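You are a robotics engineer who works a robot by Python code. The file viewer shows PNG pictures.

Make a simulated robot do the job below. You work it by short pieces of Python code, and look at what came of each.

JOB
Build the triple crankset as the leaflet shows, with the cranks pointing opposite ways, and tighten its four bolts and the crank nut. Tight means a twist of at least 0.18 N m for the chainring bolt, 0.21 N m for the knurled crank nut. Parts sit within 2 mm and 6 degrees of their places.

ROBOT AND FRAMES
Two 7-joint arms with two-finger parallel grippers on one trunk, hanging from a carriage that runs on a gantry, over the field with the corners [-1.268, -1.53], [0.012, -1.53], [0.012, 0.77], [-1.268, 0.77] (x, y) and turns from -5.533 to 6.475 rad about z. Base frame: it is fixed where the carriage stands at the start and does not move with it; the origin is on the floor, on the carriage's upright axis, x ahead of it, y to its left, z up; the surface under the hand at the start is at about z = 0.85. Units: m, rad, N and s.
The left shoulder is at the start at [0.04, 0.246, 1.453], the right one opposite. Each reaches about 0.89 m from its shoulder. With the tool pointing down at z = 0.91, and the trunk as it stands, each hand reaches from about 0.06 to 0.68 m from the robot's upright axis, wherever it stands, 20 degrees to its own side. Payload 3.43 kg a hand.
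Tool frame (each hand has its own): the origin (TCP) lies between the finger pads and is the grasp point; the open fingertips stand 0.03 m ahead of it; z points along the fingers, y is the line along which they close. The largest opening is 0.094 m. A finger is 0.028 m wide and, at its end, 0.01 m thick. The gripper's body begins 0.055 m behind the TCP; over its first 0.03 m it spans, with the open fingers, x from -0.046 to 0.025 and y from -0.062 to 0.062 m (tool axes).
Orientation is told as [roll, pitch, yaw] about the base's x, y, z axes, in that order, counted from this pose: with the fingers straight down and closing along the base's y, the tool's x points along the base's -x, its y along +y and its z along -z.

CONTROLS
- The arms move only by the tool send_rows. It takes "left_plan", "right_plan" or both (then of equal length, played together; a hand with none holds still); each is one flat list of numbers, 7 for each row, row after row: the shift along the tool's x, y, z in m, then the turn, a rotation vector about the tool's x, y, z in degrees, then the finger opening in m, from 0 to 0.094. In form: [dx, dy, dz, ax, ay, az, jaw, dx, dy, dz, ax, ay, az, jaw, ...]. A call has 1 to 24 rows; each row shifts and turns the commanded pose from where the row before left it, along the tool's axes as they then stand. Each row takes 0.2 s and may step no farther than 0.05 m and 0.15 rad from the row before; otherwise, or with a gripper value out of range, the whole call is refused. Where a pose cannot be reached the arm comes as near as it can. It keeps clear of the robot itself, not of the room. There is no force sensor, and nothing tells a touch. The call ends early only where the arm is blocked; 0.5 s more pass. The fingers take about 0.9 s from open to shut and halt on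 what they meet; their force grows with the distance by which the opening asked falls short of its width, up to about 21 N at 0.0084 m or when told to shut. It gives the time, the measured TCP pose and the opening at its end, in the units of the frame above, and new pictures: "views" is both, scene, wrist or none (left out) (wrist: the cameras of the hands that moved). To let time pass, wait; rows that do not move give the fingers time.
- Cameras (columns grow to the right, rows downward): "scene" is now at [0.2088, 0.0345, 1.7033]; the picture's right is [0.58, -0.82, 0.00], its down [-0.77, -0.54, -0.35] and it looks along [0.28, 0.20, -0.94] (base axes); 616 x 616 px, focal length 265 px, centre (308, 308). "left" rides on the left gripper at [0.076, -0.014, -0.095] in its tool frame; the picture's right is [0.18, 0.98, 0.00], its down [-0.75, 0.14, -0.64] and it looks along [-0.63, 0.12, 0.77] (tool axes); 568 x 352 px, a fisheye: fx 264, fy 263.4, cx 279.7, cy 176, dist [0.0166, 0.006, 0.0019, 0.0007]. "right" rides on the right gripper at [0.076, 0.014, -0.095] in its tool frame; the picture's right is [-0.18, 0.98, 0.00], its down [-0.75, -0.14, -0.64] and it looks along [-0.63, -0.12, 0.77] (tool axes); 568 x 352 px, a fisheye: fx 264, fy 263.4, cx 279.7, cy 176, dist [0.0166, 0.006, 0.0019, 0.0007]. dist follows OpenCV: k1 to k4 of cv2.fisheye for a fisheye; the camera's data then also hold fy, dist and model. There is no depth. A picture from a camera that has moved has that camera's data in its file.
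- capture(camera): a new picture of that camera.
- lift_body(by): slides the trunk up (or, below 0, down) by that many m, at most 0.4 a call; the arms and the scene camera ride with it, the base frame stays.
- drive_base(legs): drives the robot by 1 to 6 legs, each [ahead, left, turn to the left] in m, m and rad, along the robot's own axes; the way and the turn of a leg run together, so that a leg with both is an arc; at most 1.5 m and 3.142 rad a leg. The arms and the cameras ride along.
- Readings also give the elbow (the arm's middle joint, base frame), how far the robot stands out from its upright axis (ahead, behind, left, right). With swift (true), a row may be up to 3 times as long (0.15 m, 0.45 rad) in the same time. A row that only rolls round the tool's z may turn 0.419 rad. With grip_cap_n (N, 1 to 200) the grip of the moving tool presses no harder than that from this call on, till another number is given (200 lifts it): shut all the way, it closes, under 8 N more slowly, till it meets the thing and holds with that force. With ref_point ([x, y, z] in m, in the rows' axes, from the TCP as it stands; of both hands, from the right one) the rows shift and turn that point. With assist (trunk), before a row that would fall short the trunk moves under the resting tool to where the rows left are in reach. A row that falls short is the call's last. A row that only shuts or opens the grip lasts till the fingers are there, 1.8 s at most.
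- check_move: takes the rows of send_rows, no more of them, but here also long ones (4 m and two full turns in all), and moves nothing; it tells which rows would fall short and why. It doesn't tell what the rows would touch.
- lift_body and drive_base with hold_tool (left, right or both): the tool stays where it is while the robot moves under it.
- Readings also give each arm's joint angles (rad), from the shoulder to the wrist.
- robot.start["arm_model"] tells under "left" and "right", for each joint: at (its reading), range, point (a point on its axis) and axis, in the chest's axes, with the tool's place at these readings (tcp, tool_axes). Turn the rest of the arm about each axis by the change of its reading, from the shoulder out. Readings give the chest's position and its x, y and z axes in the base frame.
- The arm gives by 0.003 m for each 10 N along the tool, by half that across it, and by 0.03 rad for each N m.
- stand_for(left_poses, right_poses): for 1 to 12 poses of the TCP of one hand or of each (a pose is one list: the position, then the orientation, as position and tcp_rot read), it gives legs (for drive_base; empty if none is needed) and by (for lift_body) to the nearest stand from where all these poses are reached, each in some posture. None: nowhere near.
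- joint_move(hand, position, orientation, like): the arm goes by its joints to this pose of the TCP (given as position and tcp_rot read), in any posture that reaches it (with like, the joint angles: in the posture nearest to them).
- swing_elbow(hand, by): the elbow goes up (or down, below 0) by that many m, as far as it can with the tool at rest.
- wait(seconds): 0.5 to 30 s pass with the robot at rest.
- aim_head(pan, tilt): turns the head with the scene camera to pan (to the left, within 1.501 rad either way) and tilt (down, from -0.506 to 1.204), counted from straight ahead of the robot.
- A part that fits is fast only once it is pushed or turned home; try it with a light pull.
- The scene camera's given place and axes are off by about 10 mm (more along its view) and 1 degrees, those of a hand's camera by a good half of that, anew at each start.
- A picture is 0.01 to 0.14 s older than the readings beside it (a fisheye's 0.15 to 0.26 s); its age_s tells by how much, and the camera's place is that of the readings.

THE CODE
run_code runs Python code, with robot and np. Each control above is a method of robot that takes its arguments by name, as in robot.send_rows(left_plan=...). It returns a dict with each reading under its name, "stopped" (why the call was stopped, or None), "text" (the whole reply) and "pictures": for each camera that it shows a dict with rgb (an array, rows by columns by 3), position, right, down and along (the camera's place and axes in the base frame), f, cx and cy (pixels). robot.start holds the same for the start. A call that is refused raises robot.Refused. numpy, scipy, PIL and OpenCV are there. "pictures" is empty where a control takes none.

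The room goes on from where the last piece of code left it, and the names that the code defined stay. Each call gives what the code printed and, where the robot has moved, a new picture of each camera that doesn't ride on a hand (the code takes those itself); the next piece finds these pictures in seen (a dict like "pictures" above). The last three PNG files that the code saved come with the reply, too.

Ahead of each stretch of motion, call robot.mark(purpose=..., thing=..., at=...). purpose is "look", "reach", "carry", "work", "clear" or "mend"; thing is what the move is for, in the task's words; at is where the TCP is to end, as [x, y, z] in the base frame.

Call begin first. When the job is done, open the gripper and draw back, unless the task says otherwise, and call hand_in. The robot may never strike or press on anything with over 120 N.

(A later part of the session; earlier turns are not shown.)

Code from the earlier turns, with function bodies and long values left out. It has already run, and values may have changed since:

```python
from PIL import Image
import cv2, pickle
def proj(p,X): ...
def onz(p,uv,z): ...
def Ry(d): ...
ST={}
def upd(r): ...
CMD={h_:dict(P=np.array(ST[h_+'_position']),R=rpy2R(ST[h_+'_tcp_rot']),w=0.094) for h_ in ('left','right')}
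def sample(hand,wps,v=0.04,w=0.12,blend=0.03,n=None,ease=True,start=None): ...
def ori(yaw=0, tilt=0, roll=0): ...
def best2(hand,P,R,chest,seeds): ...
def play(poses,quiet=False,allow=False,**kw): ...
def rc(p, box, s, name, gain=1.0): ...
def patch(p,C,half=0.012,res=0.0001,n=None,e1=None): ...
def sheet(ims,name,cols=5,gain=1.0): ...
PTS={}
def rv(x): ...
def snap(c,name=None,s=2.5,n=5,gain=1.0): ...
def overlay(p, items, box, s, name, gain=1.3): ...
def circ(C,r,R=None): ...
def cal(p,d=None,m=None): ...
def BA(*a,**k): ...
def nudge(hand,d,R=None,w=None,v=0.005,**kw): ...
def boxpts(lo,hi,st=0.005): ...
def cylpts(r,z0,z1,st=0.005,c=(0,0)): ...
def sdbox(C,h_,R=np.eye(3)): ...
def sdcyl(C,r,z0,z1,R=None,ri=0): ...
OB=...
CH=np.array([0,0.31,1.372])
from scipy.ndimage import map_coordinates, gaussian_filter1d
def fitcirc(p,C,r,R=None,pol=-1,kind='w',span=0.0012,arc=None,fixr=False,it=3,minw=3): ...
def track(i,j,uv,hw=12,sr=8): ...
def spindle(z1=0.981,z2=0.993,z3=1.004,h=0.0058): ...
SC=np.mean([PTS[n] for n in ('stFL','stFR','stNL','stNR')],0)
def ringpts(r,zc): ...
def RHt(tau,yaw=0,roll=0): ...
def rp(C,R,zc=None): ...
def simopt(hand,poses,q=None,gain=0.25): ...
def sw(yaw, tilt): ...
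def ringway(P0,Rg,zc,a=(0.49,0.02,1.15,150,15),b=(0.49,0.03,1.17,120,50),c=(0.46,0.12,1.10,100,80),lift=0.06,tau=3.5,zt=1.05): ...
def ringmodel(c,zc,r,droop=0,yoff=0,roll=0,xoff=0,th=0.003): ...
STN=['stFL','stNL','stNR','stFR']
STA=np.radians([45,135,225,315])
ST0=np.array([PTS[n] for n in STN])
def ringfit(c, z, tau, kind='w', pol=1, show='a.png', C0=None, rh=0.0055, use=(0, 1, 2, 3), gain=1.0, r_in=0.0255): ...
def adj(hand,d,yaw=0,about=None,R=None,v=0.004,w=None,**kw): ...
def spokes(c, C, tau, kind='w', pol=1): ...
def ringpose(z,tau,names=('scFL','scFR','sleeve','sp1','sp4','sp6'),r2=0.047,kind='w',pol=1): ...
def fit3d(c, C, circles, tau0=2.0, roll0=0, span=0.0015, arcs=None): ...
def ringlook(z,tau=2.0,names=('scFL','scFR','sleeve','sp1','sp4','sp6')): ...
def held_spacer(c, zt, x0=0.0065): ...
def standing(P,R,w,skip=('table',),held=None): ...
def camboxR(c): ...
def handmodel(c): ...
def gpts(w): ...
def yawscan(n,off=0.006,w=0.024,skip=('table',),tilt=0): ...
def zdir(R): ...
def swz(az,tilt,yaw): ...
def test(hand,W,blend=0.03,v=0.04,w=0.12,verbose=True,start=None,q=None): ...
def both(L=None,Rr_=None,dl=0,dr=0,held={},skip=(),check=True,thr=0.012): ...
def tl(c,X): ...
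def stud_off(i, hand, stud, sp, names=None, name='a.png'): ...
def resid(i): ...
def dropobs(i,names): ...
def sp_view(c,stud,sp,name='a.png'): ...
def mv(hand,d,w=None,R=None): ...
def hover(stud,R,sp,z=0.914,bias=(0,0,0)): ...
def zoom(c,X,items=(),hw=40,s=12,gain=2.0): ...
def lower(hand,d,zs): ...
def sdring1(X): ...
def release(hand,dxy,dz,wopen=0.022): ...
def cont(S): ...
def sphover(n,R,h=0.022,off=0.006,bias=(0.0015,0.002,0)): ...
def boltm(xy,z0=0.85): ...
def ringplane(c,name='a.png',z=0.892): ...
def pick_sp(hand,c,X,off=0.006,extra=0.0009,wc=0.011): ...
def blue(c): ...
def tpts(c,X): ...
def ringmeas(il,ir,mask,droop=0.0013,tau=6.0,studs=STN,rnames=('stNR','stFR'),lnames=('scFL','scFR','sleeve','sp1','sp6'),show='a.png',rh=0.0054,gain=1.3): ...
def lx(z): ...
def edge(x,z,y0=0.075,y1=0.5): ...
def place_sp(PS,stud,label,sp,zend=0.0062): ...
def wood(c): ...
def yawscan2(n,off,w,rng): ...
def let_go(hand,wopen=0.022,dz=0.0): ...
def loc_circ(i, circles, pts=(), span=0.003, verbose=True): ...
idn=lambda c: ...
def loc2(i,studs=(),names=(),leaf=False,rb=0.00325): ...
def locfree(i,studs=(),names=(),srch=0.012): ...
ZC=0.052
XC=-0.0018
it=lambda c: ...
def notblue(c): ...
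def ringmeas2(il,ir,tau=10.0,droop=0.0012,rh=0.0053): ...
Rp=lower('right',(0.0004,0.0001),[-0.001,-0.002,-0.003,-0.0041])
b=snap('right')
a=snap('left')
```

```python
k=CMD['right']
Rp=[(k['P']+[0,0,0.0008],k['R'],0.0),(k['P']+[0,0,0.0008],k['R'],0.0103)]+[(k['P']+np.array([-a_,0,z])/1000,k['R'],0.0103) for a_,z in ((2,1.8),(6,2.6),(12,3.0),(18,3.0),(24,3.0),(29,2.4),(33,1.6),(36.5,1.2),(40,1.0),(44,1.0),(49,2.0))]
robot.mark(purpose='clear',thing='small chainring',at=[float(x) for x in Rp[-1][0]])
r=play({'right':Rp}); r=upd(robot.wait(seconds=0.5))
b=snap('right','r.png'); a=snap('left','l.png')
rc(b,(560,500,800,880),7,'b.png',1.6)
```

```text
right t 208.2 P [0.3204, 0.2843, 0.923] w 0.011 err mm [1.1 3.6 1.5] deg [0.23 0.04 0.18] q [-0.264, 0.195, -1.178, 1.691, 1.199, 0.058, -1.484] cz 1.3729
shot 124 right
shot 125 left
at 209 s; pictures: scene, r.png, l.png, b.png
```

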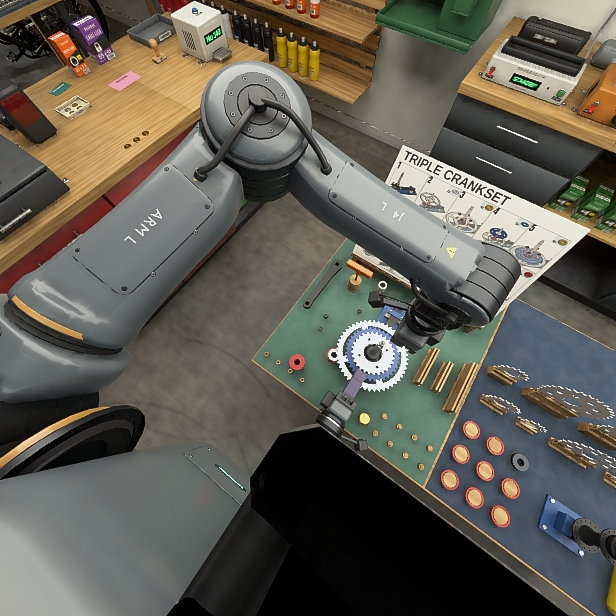

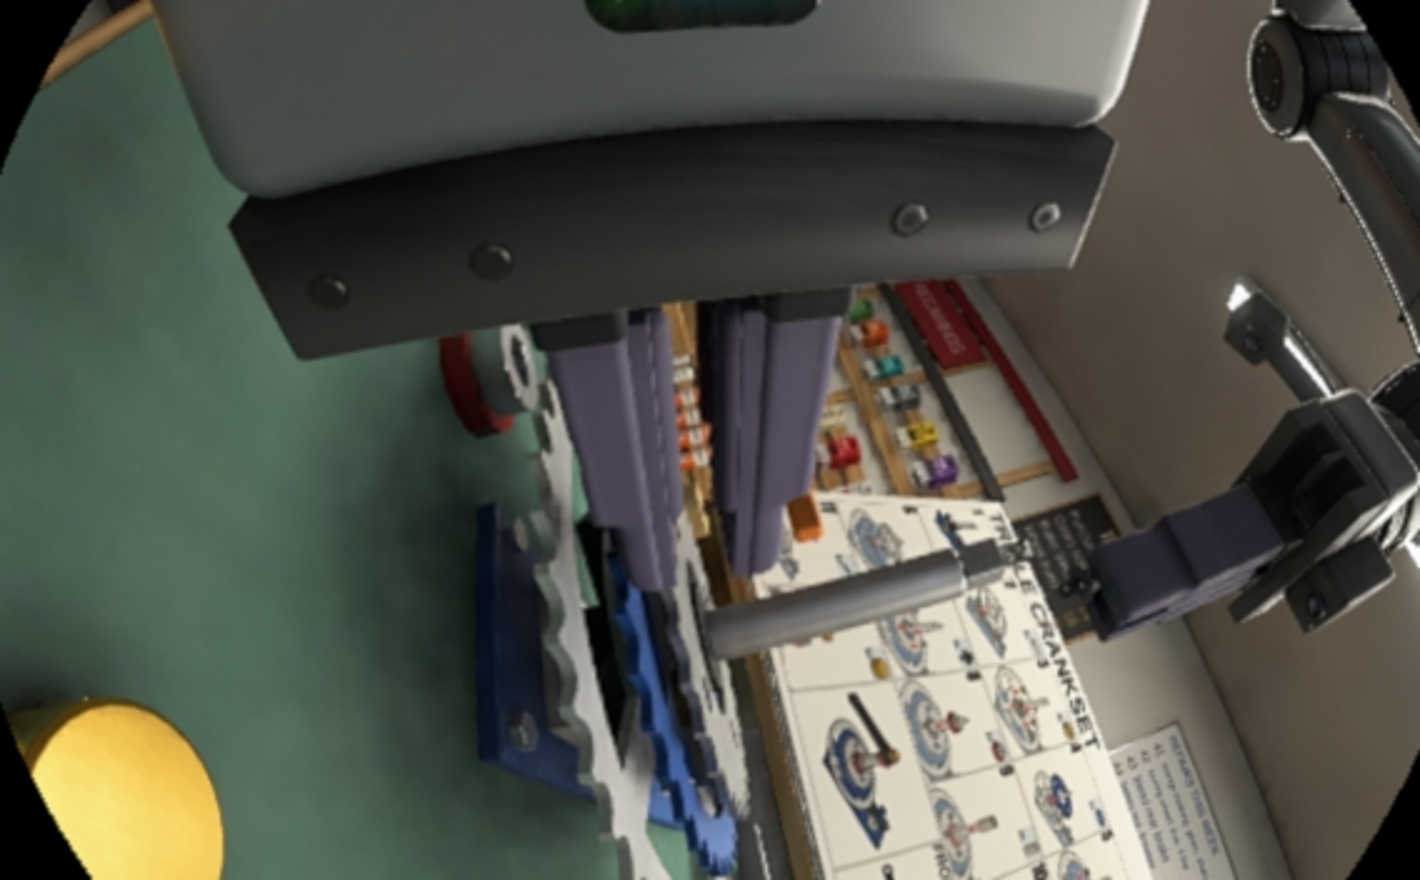

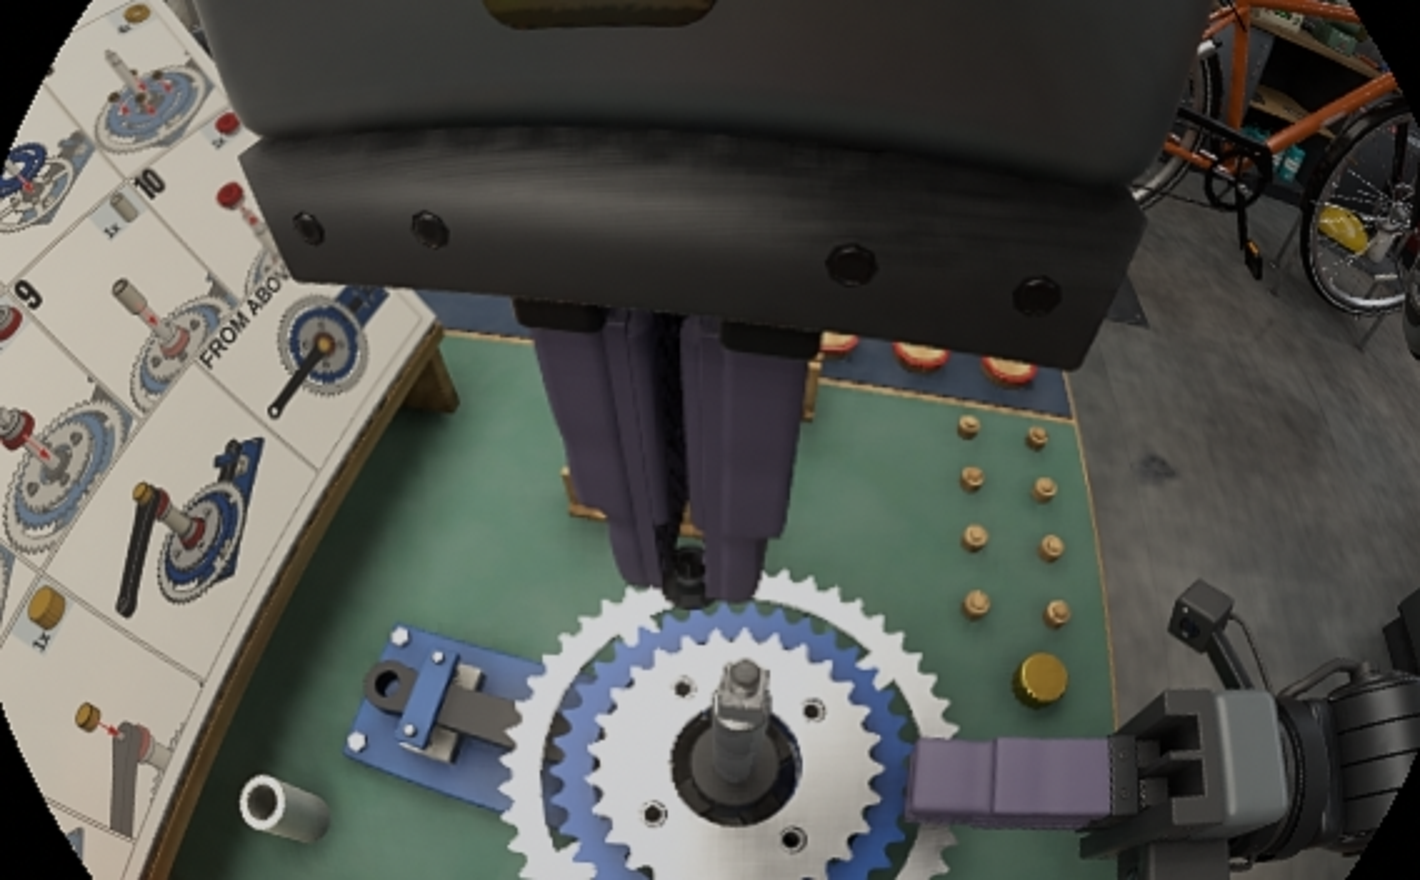

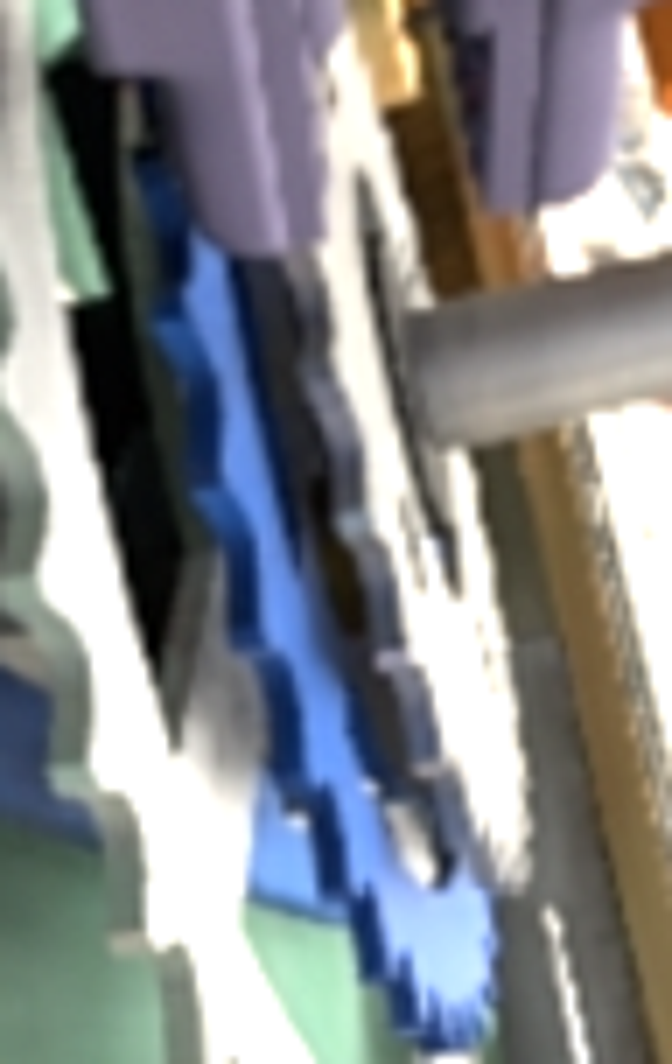

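```python
cr=loc2(124,[],[],leaf=True); cl=loc2(125,STN,['scFL','scFR','sleeve'],leaf=True)
it=[(circ(np.r_[SC[:2],z],r_),col) for z,r_,col in ((0.9074,0.0593,(255,255,0)),(0.9044,0.0593,(255,0,0)),(0.8998,0.0755,(0,255,255)),(0.8923,0.0995,(0,255,0)))]+[(circ(np.r_[SC[:2],0.9074],0.0256),(255,0,255))]
im=np.hstack([overlay(cr,it,(580,520,780,880),8,None,1.1),overlay(cr,[],(580,520,780,880),8,None,1.1)]); Image.fromarray(im).save('a.png')
sheet([patch(cl,s_,0.009,0.00006) for s_ in ST0],'b.png',4)
f=fitcirc(notblue(cl),np.r_[SC[:2],0.9074],0.0256,None,1,'w',0.002); print(np.round((f[0]-SC)*1000,2),f[1:])
```

```text
loc 124 23 rms 0.12 max 0.28 L32 d [-1.   0.1 -0.8 -0.6 -0.3 -0.2] true-cmd [0.4 3.8 0.4] [ 3.7 -1.1  1.3]
{}
loc 125 22 rms 0.10 max 0.22 L55 d [-0.  -0.4  0.4  0.7  0.5 -0.3] true-cmd [ 2.6 -1.3 -0.8] [2.5 1.3 7.2]
{'stFL': [0.11, 0.0], 'stNL': [-0.07, 0.06], 'stNR': [-0.19, 0.05], 'stFR': [-0.05, -0.07], 'scFL': [0.13, -0.04], 'scFR': [0.07, -0.0], 'sleeve': [0.06, 0.04]}
[-0.57  0.06  0.42] (np.float64(0.025640312865307765), 0.00015893489096897108)
at 209 s; pictures: a.png, b.png
```

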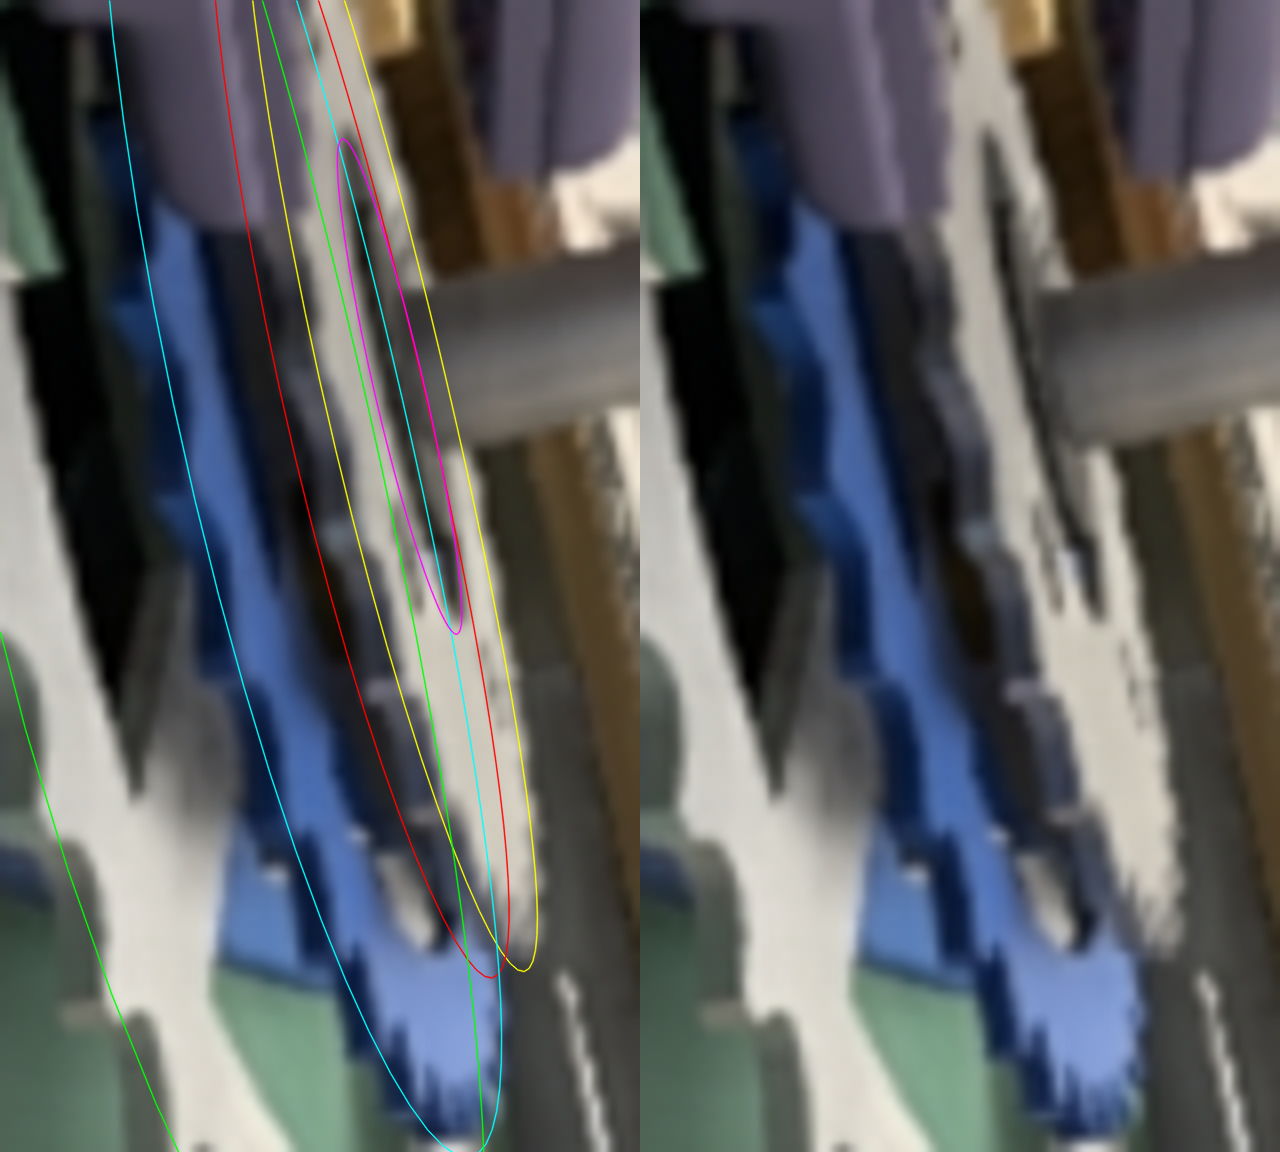

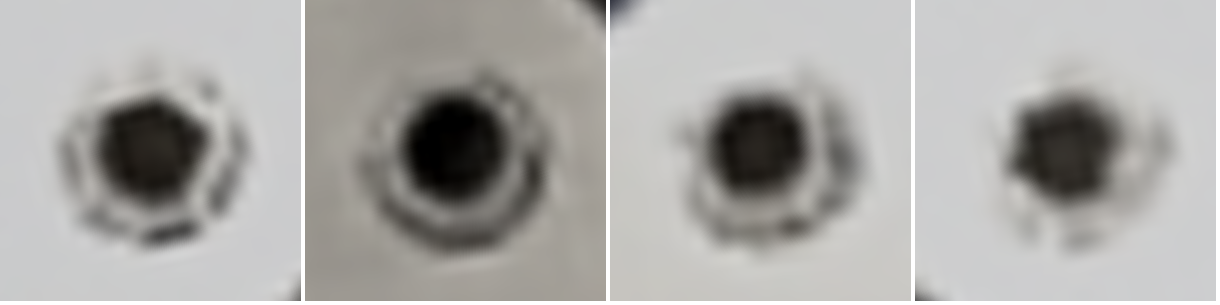

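```python
def teeth(N,R,z0,z1,C,col,a0=150,a1=300,hw=0.0012):
    out=[]
    for k in range(N):
        a_=np.radians((k+0.5)*360/N+0.12)
        if a0<np.degrees(a_)<a1:
            u=np.array([np.cos(a_),np.sin(a_),0]); n=np.array([-u[1],u[0],0]); P=np.r_[C,0]+u*R
            out.append((np.array([P+n*hw+[0,0,z0],P+n*hw+[0,0,z1],P-n*hw+[0,0,z1],P-n*hw+[0,0,z0],P+n*hw+[0,0,z0]]),col))
    return out
it=teeth(28,0.0593,0.9044,0.9074,(0.4167,0.284),(255,0,0))+teeth(36,0.0755,0.8968,0.8998,(0.4169,0.2841),(255,255,0))+teeth(48,0.0998,0.8893,0.8923,SC[:2],(0,255,0))
overlay(cr,it,(520,520,780,880),9,'a.png',1.5)
```

```text
at 209 s; pictures: a.png
```

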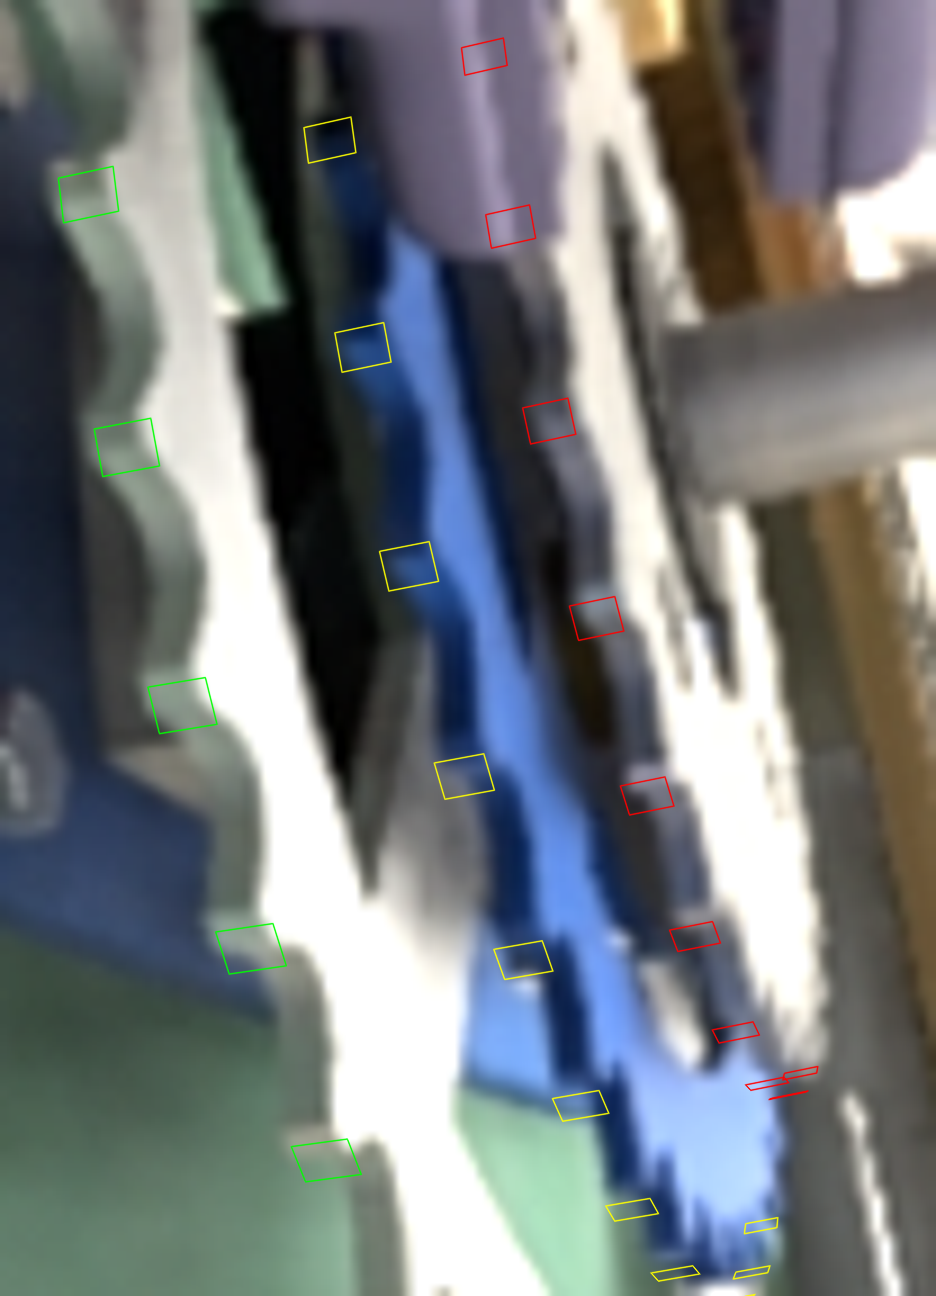

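```python
OB['ring2']=sdcyl(SC,0.0755,0.897,0.900,ri=0.0255); OB['ring3']=sdcyl(SC,0.0593,0.905,0.908,ri=0.0255)
def heldbolt(c,top,tilt=(0,0)):
    # top: head top centre in the tool frame of camera pose c
    Rb=c['R']@rv(np.radians([tilt[0],tilt[1],0])); T=c['P']+c['R']@np.array(top)
    return [(circ(T+Rb@[0,0,z],r_,Rb),col) for z,r_,col in ((0,0.0046,(255,255,0)),(0.006,0.0046,(255,255,0)),(0.006,0.0073,(255,0,0)),(0.0075,0.0073,(255,0,0)),(0.015,0.0028,(0,255,255)))]
BT=np.array([0.0068,0.0003,0.028]); ims=[]
for il,ir in ((83,82),(89,88),(119,118),(123,122),(125,124)):
    cl_=cal(il); cr_=cal(ir); X=cl_['P']+cl_['R']@(BT+[0,0,0.007]); ims.append(zoom(cr_,X,heldbolt(cl_,BT),40,12,3.5))
cl_=cal(125); ims.append(zoom(cl_,cl_['P']+cl_['R']@(BT+[0,0,0.004]),heldbolt(cl_,BT),40,12,3.5))
for il,ir in ((83,82),(119,118)):
    cl_=cal(il); cr_=cal(ir); X=cl_['P']+cl_['R']@(BT+[0,0,0.007]); ims.append(zoom(cr_,X,[],40,12,3.5))
cl_=cal(125); ims.append(zoom(cl_,cl_['P']+cl_['R']@(BT+[0,0,0.004]),[],40,12,3.5))
sheet(ims,'a.png',3)
```

```text
at 209 s; pictures: a.png
```

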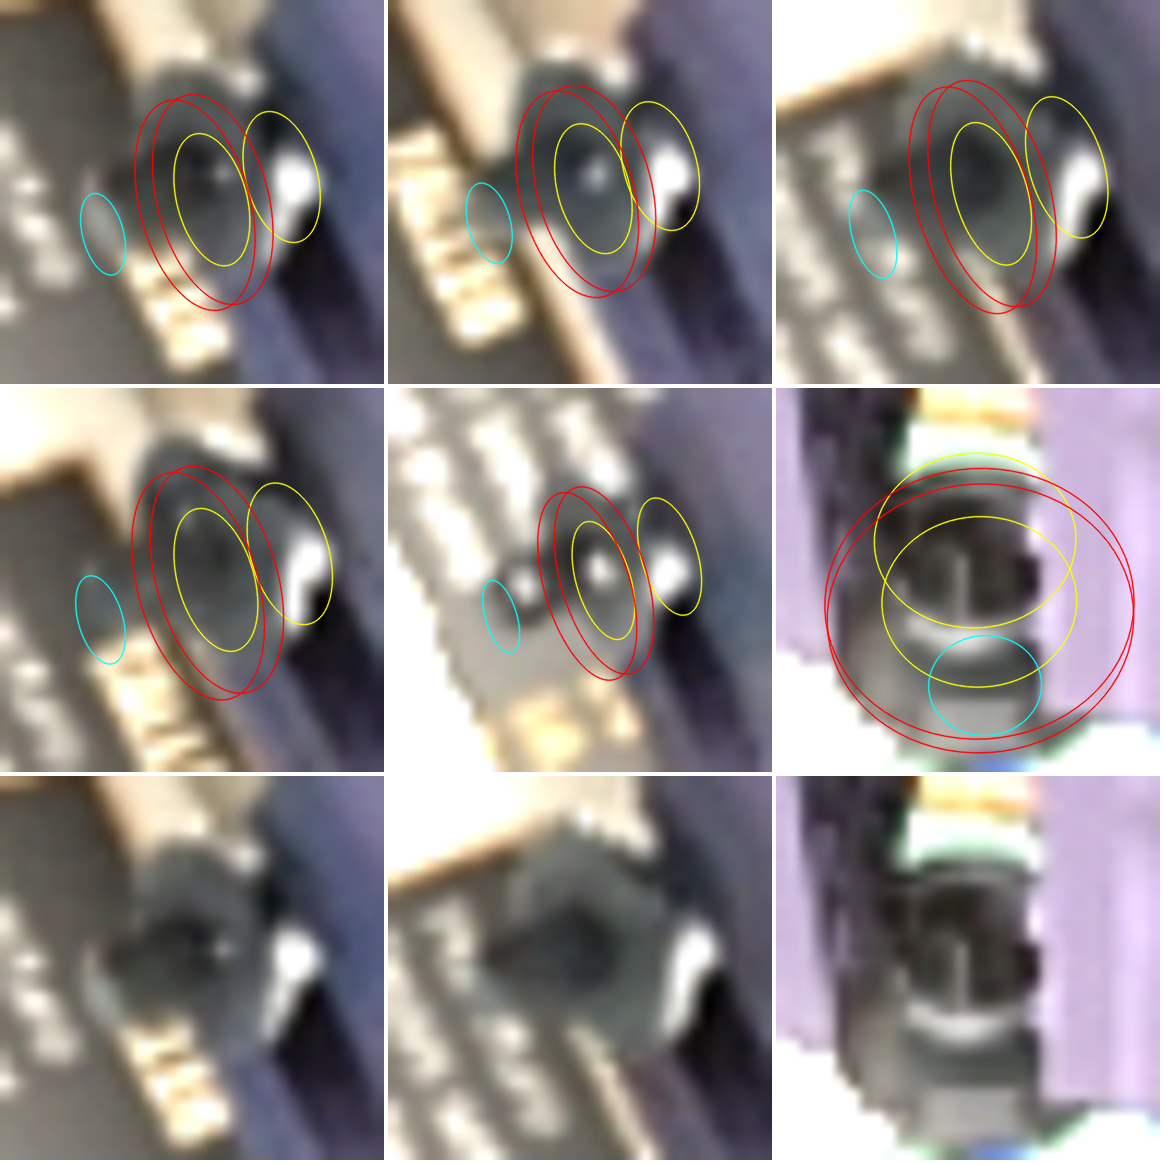

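```python
OB['spindle']=sdcyl(SC,0.0085,0.88,0.9925); OB['square']=sdbox(np.r_[SC[:2],0.9993],np.array([0.0059,0.0059,0.0068]))
BT=np.array([0.008,0.0002,0.028]); BL=0.0145
BOLTH=np.r_[cylpts(0.0073,0.034,0.0355,0.003,(0.008,0)),cylpts(0.003,0.0355,0.0425,0.002,(0.008,0))]
RL=ori(-94); HL=np.r_[PTS['stNR'][:2],0.9115]-RL@(BT+[0,0,BL])-np.array([0.0022,-0.001,0])
SL=sample('left',[(HL+[0.002,-0.002,0.10],RL),(HL+[0,-0.001,0.03],RL),(HL,RL)],0.025,0.12,0.02)
PS=both(SL,None,held={'left':BOLTH},skip=('table',))
for yw in (-90,-94,-135,-176,-180):
    R=ori(yw); print(yw,standing(np.r_[PTS['stNR'][:2],0.910]-R@[0.008,0,0.03],R,0.008,('table','stNR','ring3','ring2','hub')), np.round(best2('left',np.r_[PTS['stNR'][:2],0.910]-R@[0.008,0,0.03],R,CH,[ST['left_joint angles']])[0][1],2))
```

```text
left 7 rows; near: {'thread': (0.007, 'rail', 7), 'hand': (0.0269, 'tip', 7), 'stNR': (0.0035, 'held', 7), 'ring3': (0.0035, 'held', 7), 'square': (0.0055, 'rail', 7), 'ring2': (0.0115, 'held', 7)}
every row is in reach
-90 (np.float64(0.0029186660842293226), 'spindle', np.str_('rail')) [ 1.36 -0.02 -1.85  1.47 -1.28 -0.18  1.5 ]
-94 (np.float64(0.004249784204764139), 'spindle', np.str_('rail')) [ 1.37 -0.02 -1.86  1.48 -1.27 -0.18  1.43]
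-135 (np.float64(0.012948454932233332), 'square', np.str_('rail')) [ 1.35 -0.01 -1.84  1.5  -1.29 -0.2   0.72]
-176 (np.float64(0.004122194156342603), 'spindle', np.str_('rail')) [ 1.35  0.01 -1.83  1.52 -1.29 -0.21  0.01]
-180 (np.float64(0.0028467582440157685), 'spindle', np.str_('rail')) [ 1.35  0.01 -1.85  1.52 -1.28 -0.2  -0.05]
at 209 s; pictures: scene
```

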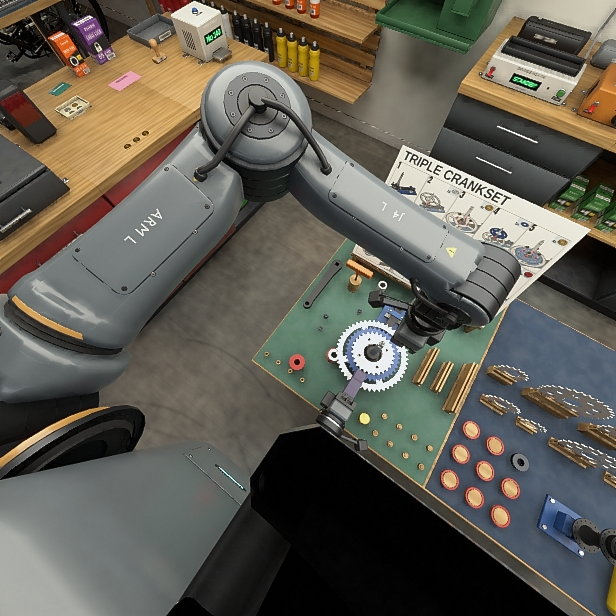

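```python
robot.mark(purpose='carry',thing='chainring bolt to the near right stud',at=[float(x) for x in HL-[0,0,0.006]])
r=play(PS); r=upd(robot.wait(seconds=0.5))
a=snap('left','l.png'); b=snap('right','r.png')
def boltview(il,ir,stud,top,name='a.png',gl=2.0,gr=1.6,hand_studs=None):
    c=loc2(il,hand_studs or [n for n in STN if n!=stud],[],leaf=False); X=c['P']+c['R']@(top+[0,0,BL]); d=PTS[stud]-X; print('stud - bolt tip mm',np.round(d*1000,2))
    si=[(circ(PTS[stud],0.0032),(0,255,0)),(circ(PTS[stud]+[0,0,0.001],0.0053),(0,255,0))]
    M=c['P']+c['R']@(top+[0,0,0.008]); ims=[zoom(c,M,heldbolt(c,top)+si,60,11,gl),zoom(c,M,[],60,11,gl)]
    if ir is not None:
        c2=loc2(ir,[],[],leaf=True); ims+=[zoom(c2,M,heldbolt(c,top)+si,60,11,gr),zoom(c2,M,[],60,11,gr)]
    sheet(ims,name,2); return c,d
cl,dL=boltview(a['id'],b['id'],'stNR',BT)
```

```text
left t 210.4 P [0.3923, 0.251, 0.9536] w 0.008 err mm [ 4.8  1.  -0.4] deg [0.18 0.05 0.32] q [1.578, -0.101, -2.087, 1.538, -1.058, 0.024, 1.576] cz 1.3728
shot 126 left
shot 127 right
loc 126 2 rms 0.33 max 0.36 stNL d [ 0.8 -1.3 -0.8 -0.6  0.1 -0.5] true-cmd [ 5.  -1.6 -1. ] [3.1 2.1 5.5]
{'stFL': [-0.31, 0.0], 'stNL': [0.34, 0.11]}
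stud - bolt tip mm [-2.72  0.51 -3.57]
loc 127 13 rms 0.10 max 0.19 L46 d [-0.6  0.1 -0.6 -0.3 -0.3 -0.2] true-cmd [0.2 3.4 0.8] [ 3.9 -1.2  1.3]
{}
at 211 s; pictures: scene, l.png, r.png, a.png
```

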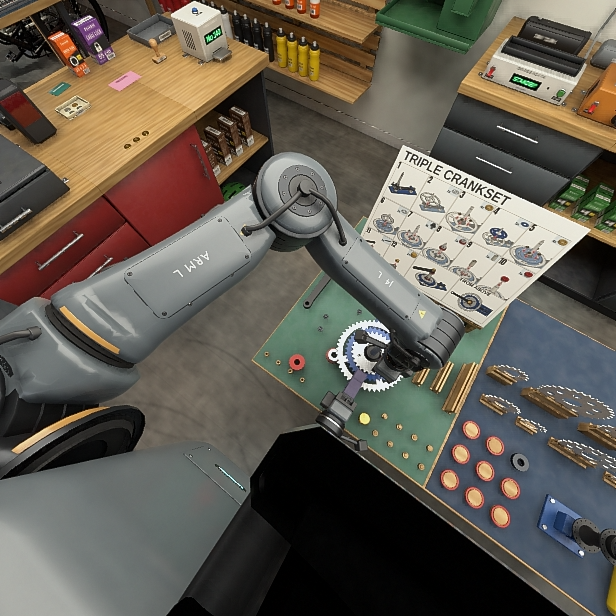

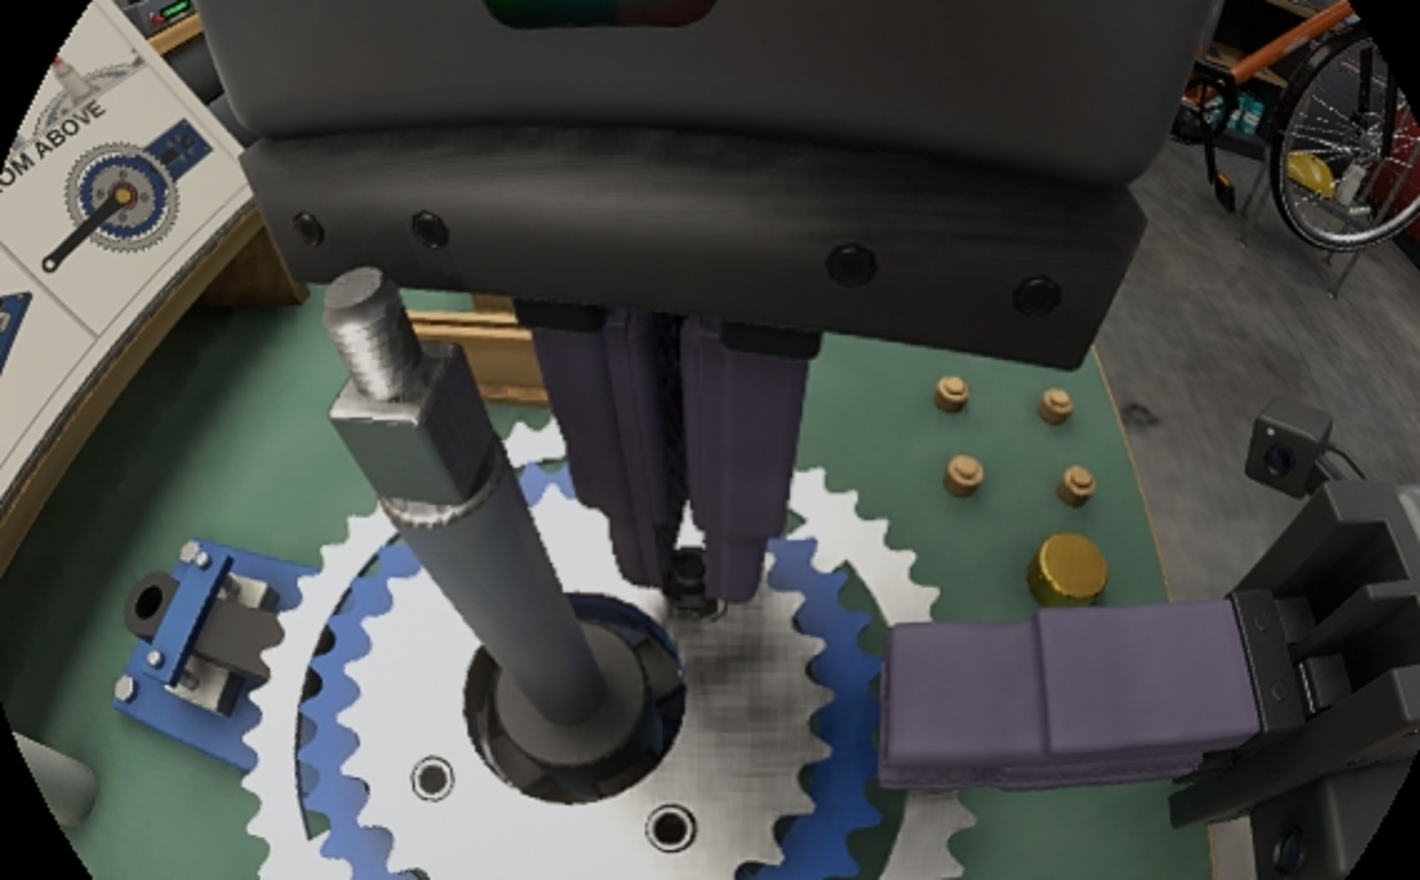

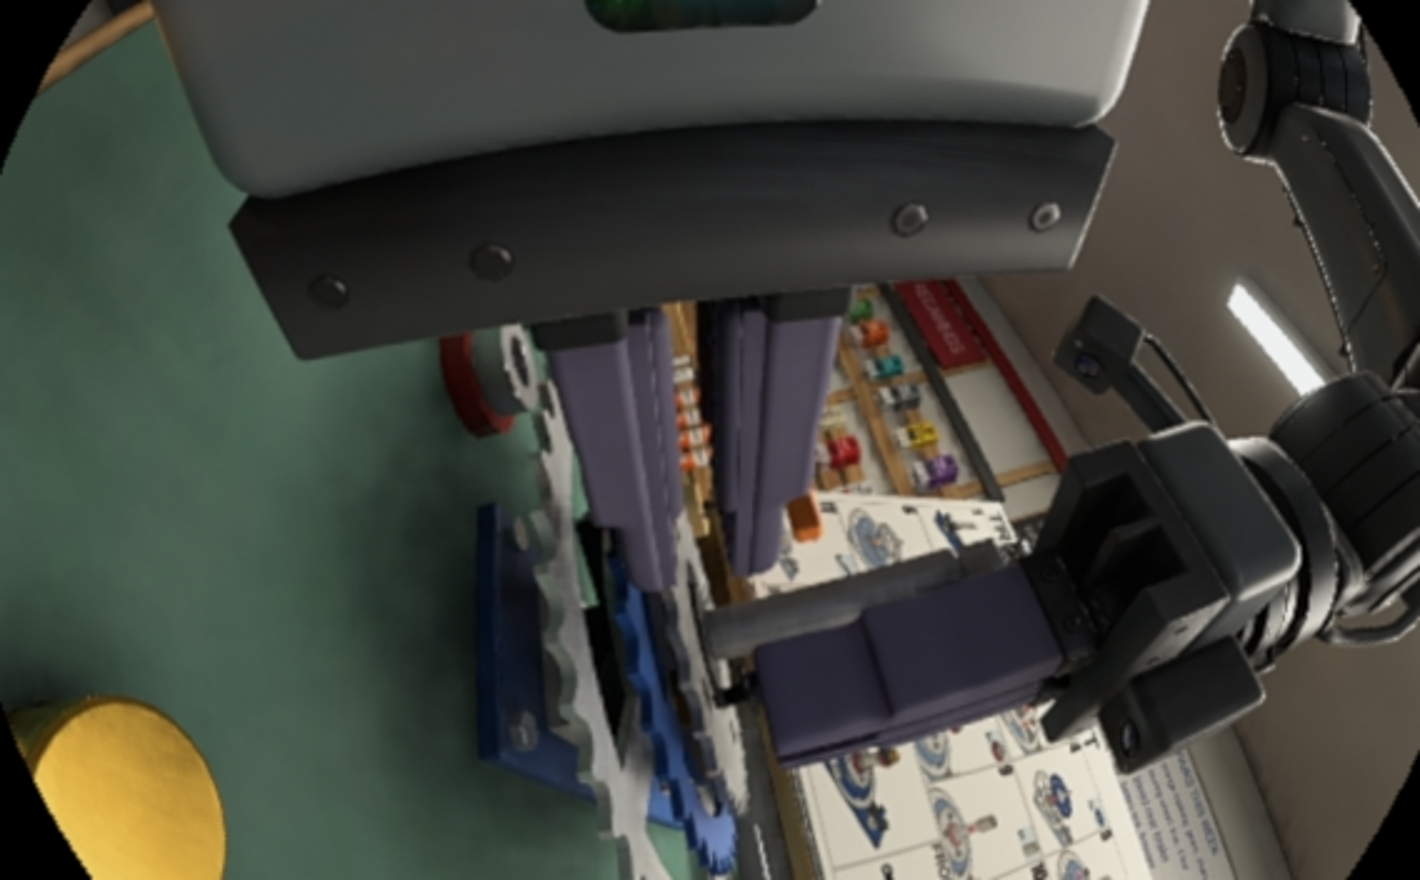

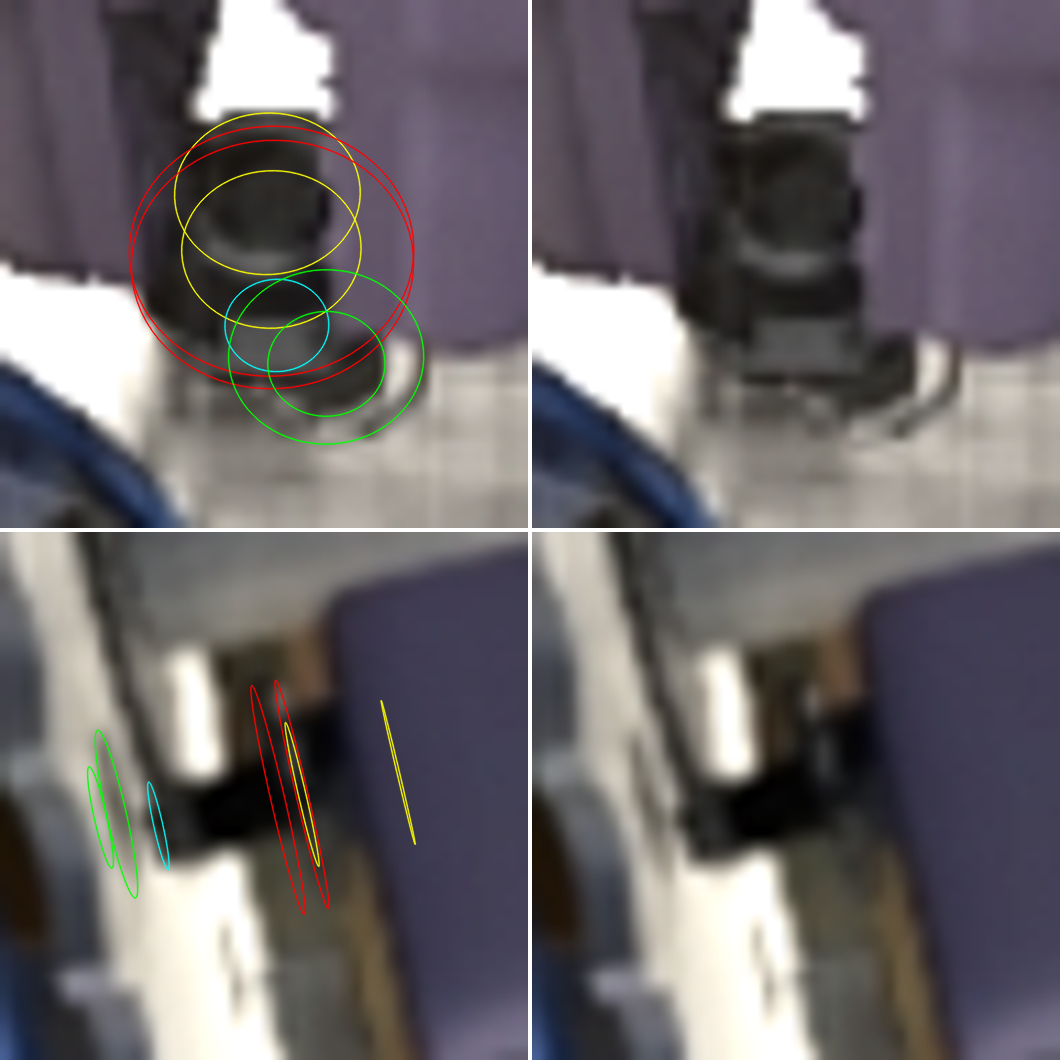

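```python
pl=snap('left','l.png',gain=1.6); pr=snap('right','r.png',gain=1.4)
c,d=boltview(pl['id'],pr['id'],'stNR',BT)
print(BT,BL)
```

```text
shot 128 left
shot 129 right
loc 128 2 rms 0.33 max 0.36 stNL d [ 0.8 -1.3 -0.8 -0.6  0.1 -0.5] true-cmd [ 5.  -1.6 -1. ] [3.1 2.1 5.5]
{'stFL': [-0.31, 0.0], 'stNL': [0.34, 0.11]}
stud - bolt tip mm [-2.72  0.51 -3.57]
loc 129 13 rms 0.10 max 0.19 L46 d [-0.6  0.1 -0.6 -0.4 -0.3 -0.2] true-cmd [0.2 3.4 0.8] [ 3.9 -1.2  1.3]
{}
[0.008  0.0002 0.028 ] 0.0145
at 211 s; pictures: l.png, r.png, a.png
```

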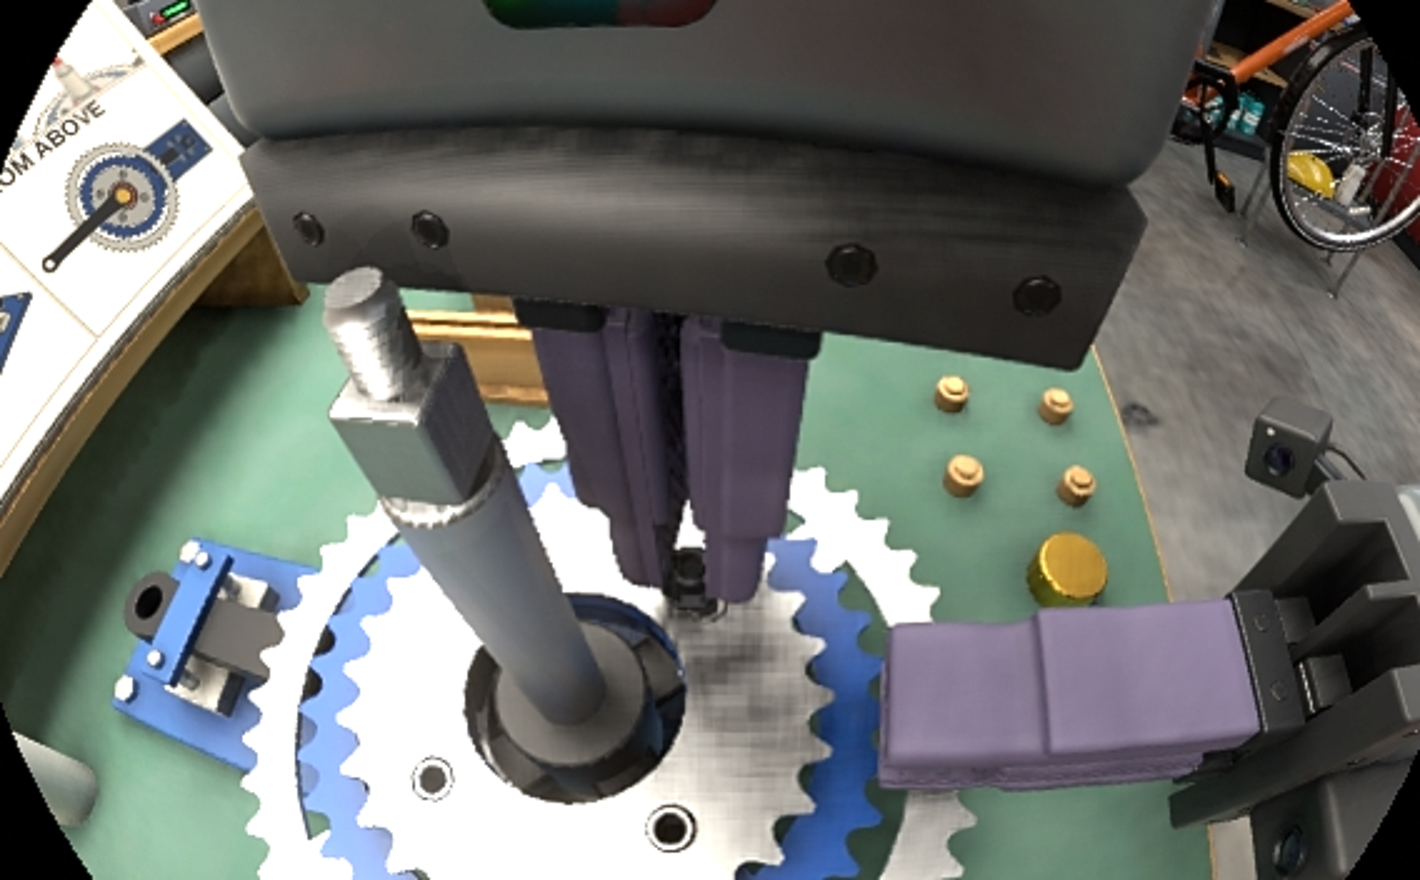

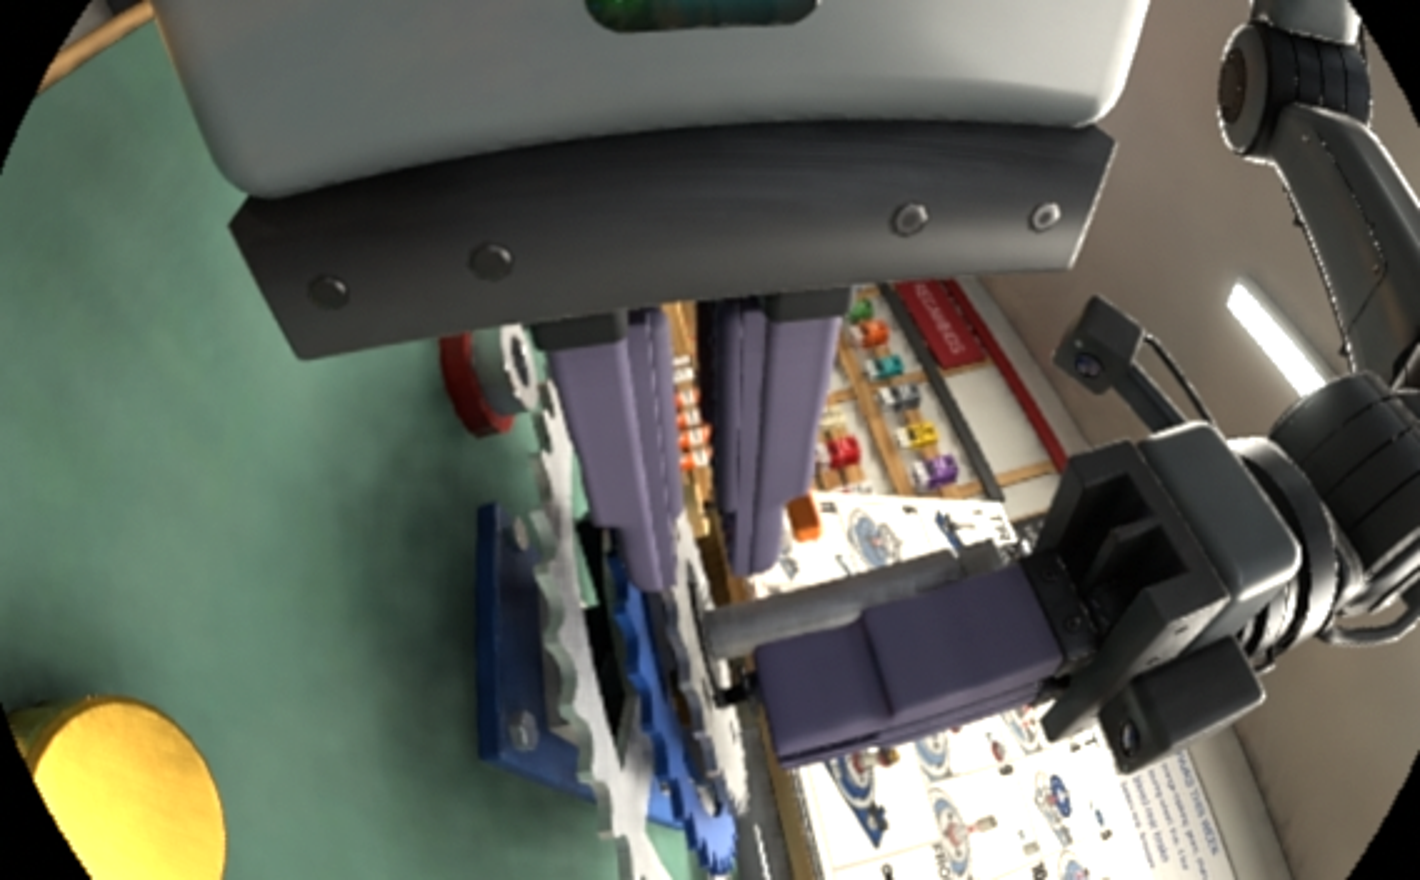

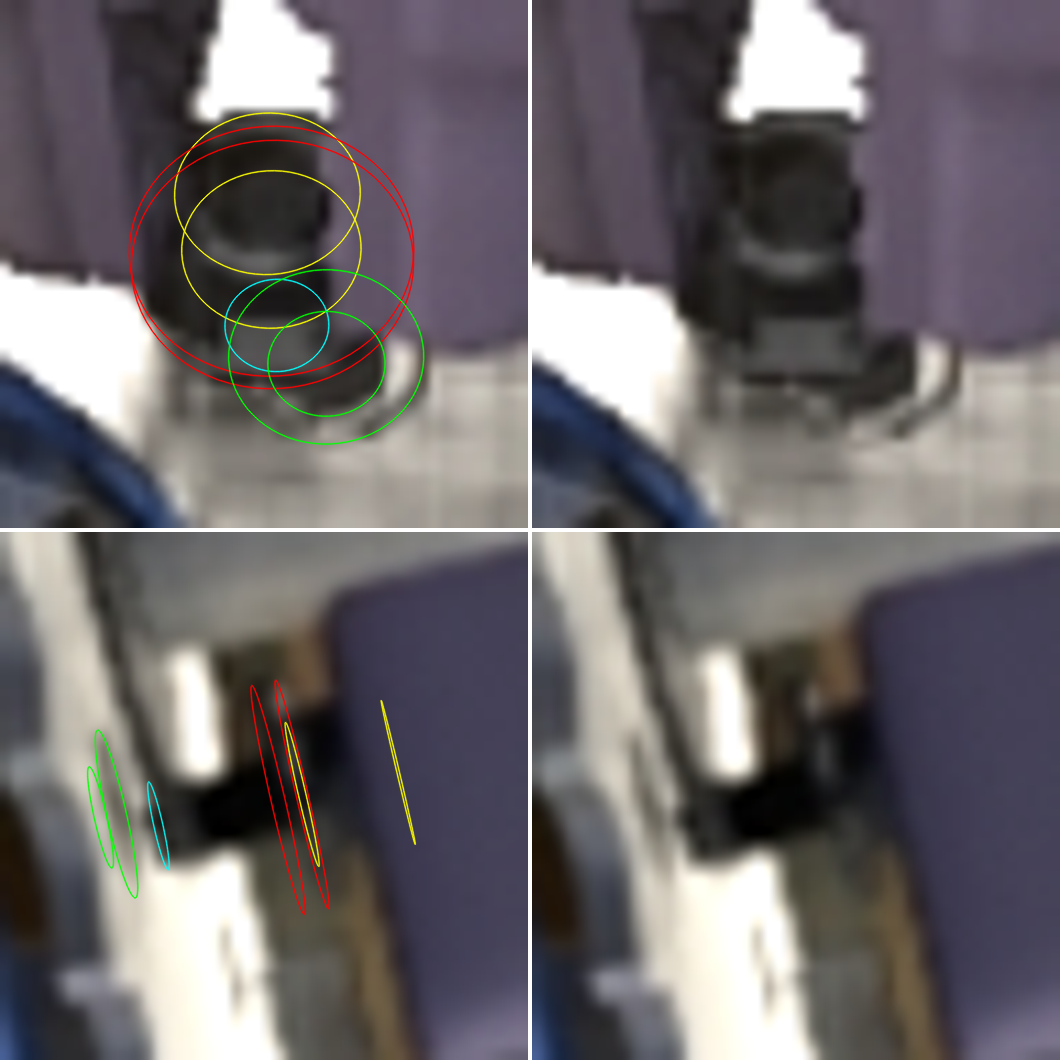

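```python
robot.mark(purpose='carry',thing='chainring bolt',at=[0.3905,0.249,0.948])
nudge('left',(-1.5,0.3,-1.5),v=0.004)
upd(robot.wait(seconds=0.5))
pl=snap('left'); pr=snap('right')
c,d=boltview(pl['id'],pr['id'],'stNR',BT)
```

```text
left t 211.6 P [0.3896, 0.25, 0.9518] w 0.008 err mm [ 3.6 -0.3 -0.7] deg [0.23 0.04 0.49] q [1.574, -0.099, -2.087, 1.543, -1.058, 0.019, 1.58] cz 1.3728
shot 130 left
shot 131 right
loc 130 2 rms 0.23 max 0.30 stNL d [ 1.6 -0.6 -0.4 -0.3 -0.2 -0.6] true-cmd [ 4.3 -1.5 -1.2] [3.1 1.4 5.9]
{'stFL': [-0.13, -0.03], 'stNL': [0.28, 0.09]}
stud - bolt tip mm [-0.49  0.11 -1.89]
loc 131 13 rms 0.10 max 0.19 L46 d [-0.6  0.  -0.6 -0.4 -0.3 -0.3] true-cmd [0.2 3.4 0.8] [ 3.9 -1.2  1.2]
{}
at 212 s; pictures: scene, a.png
```

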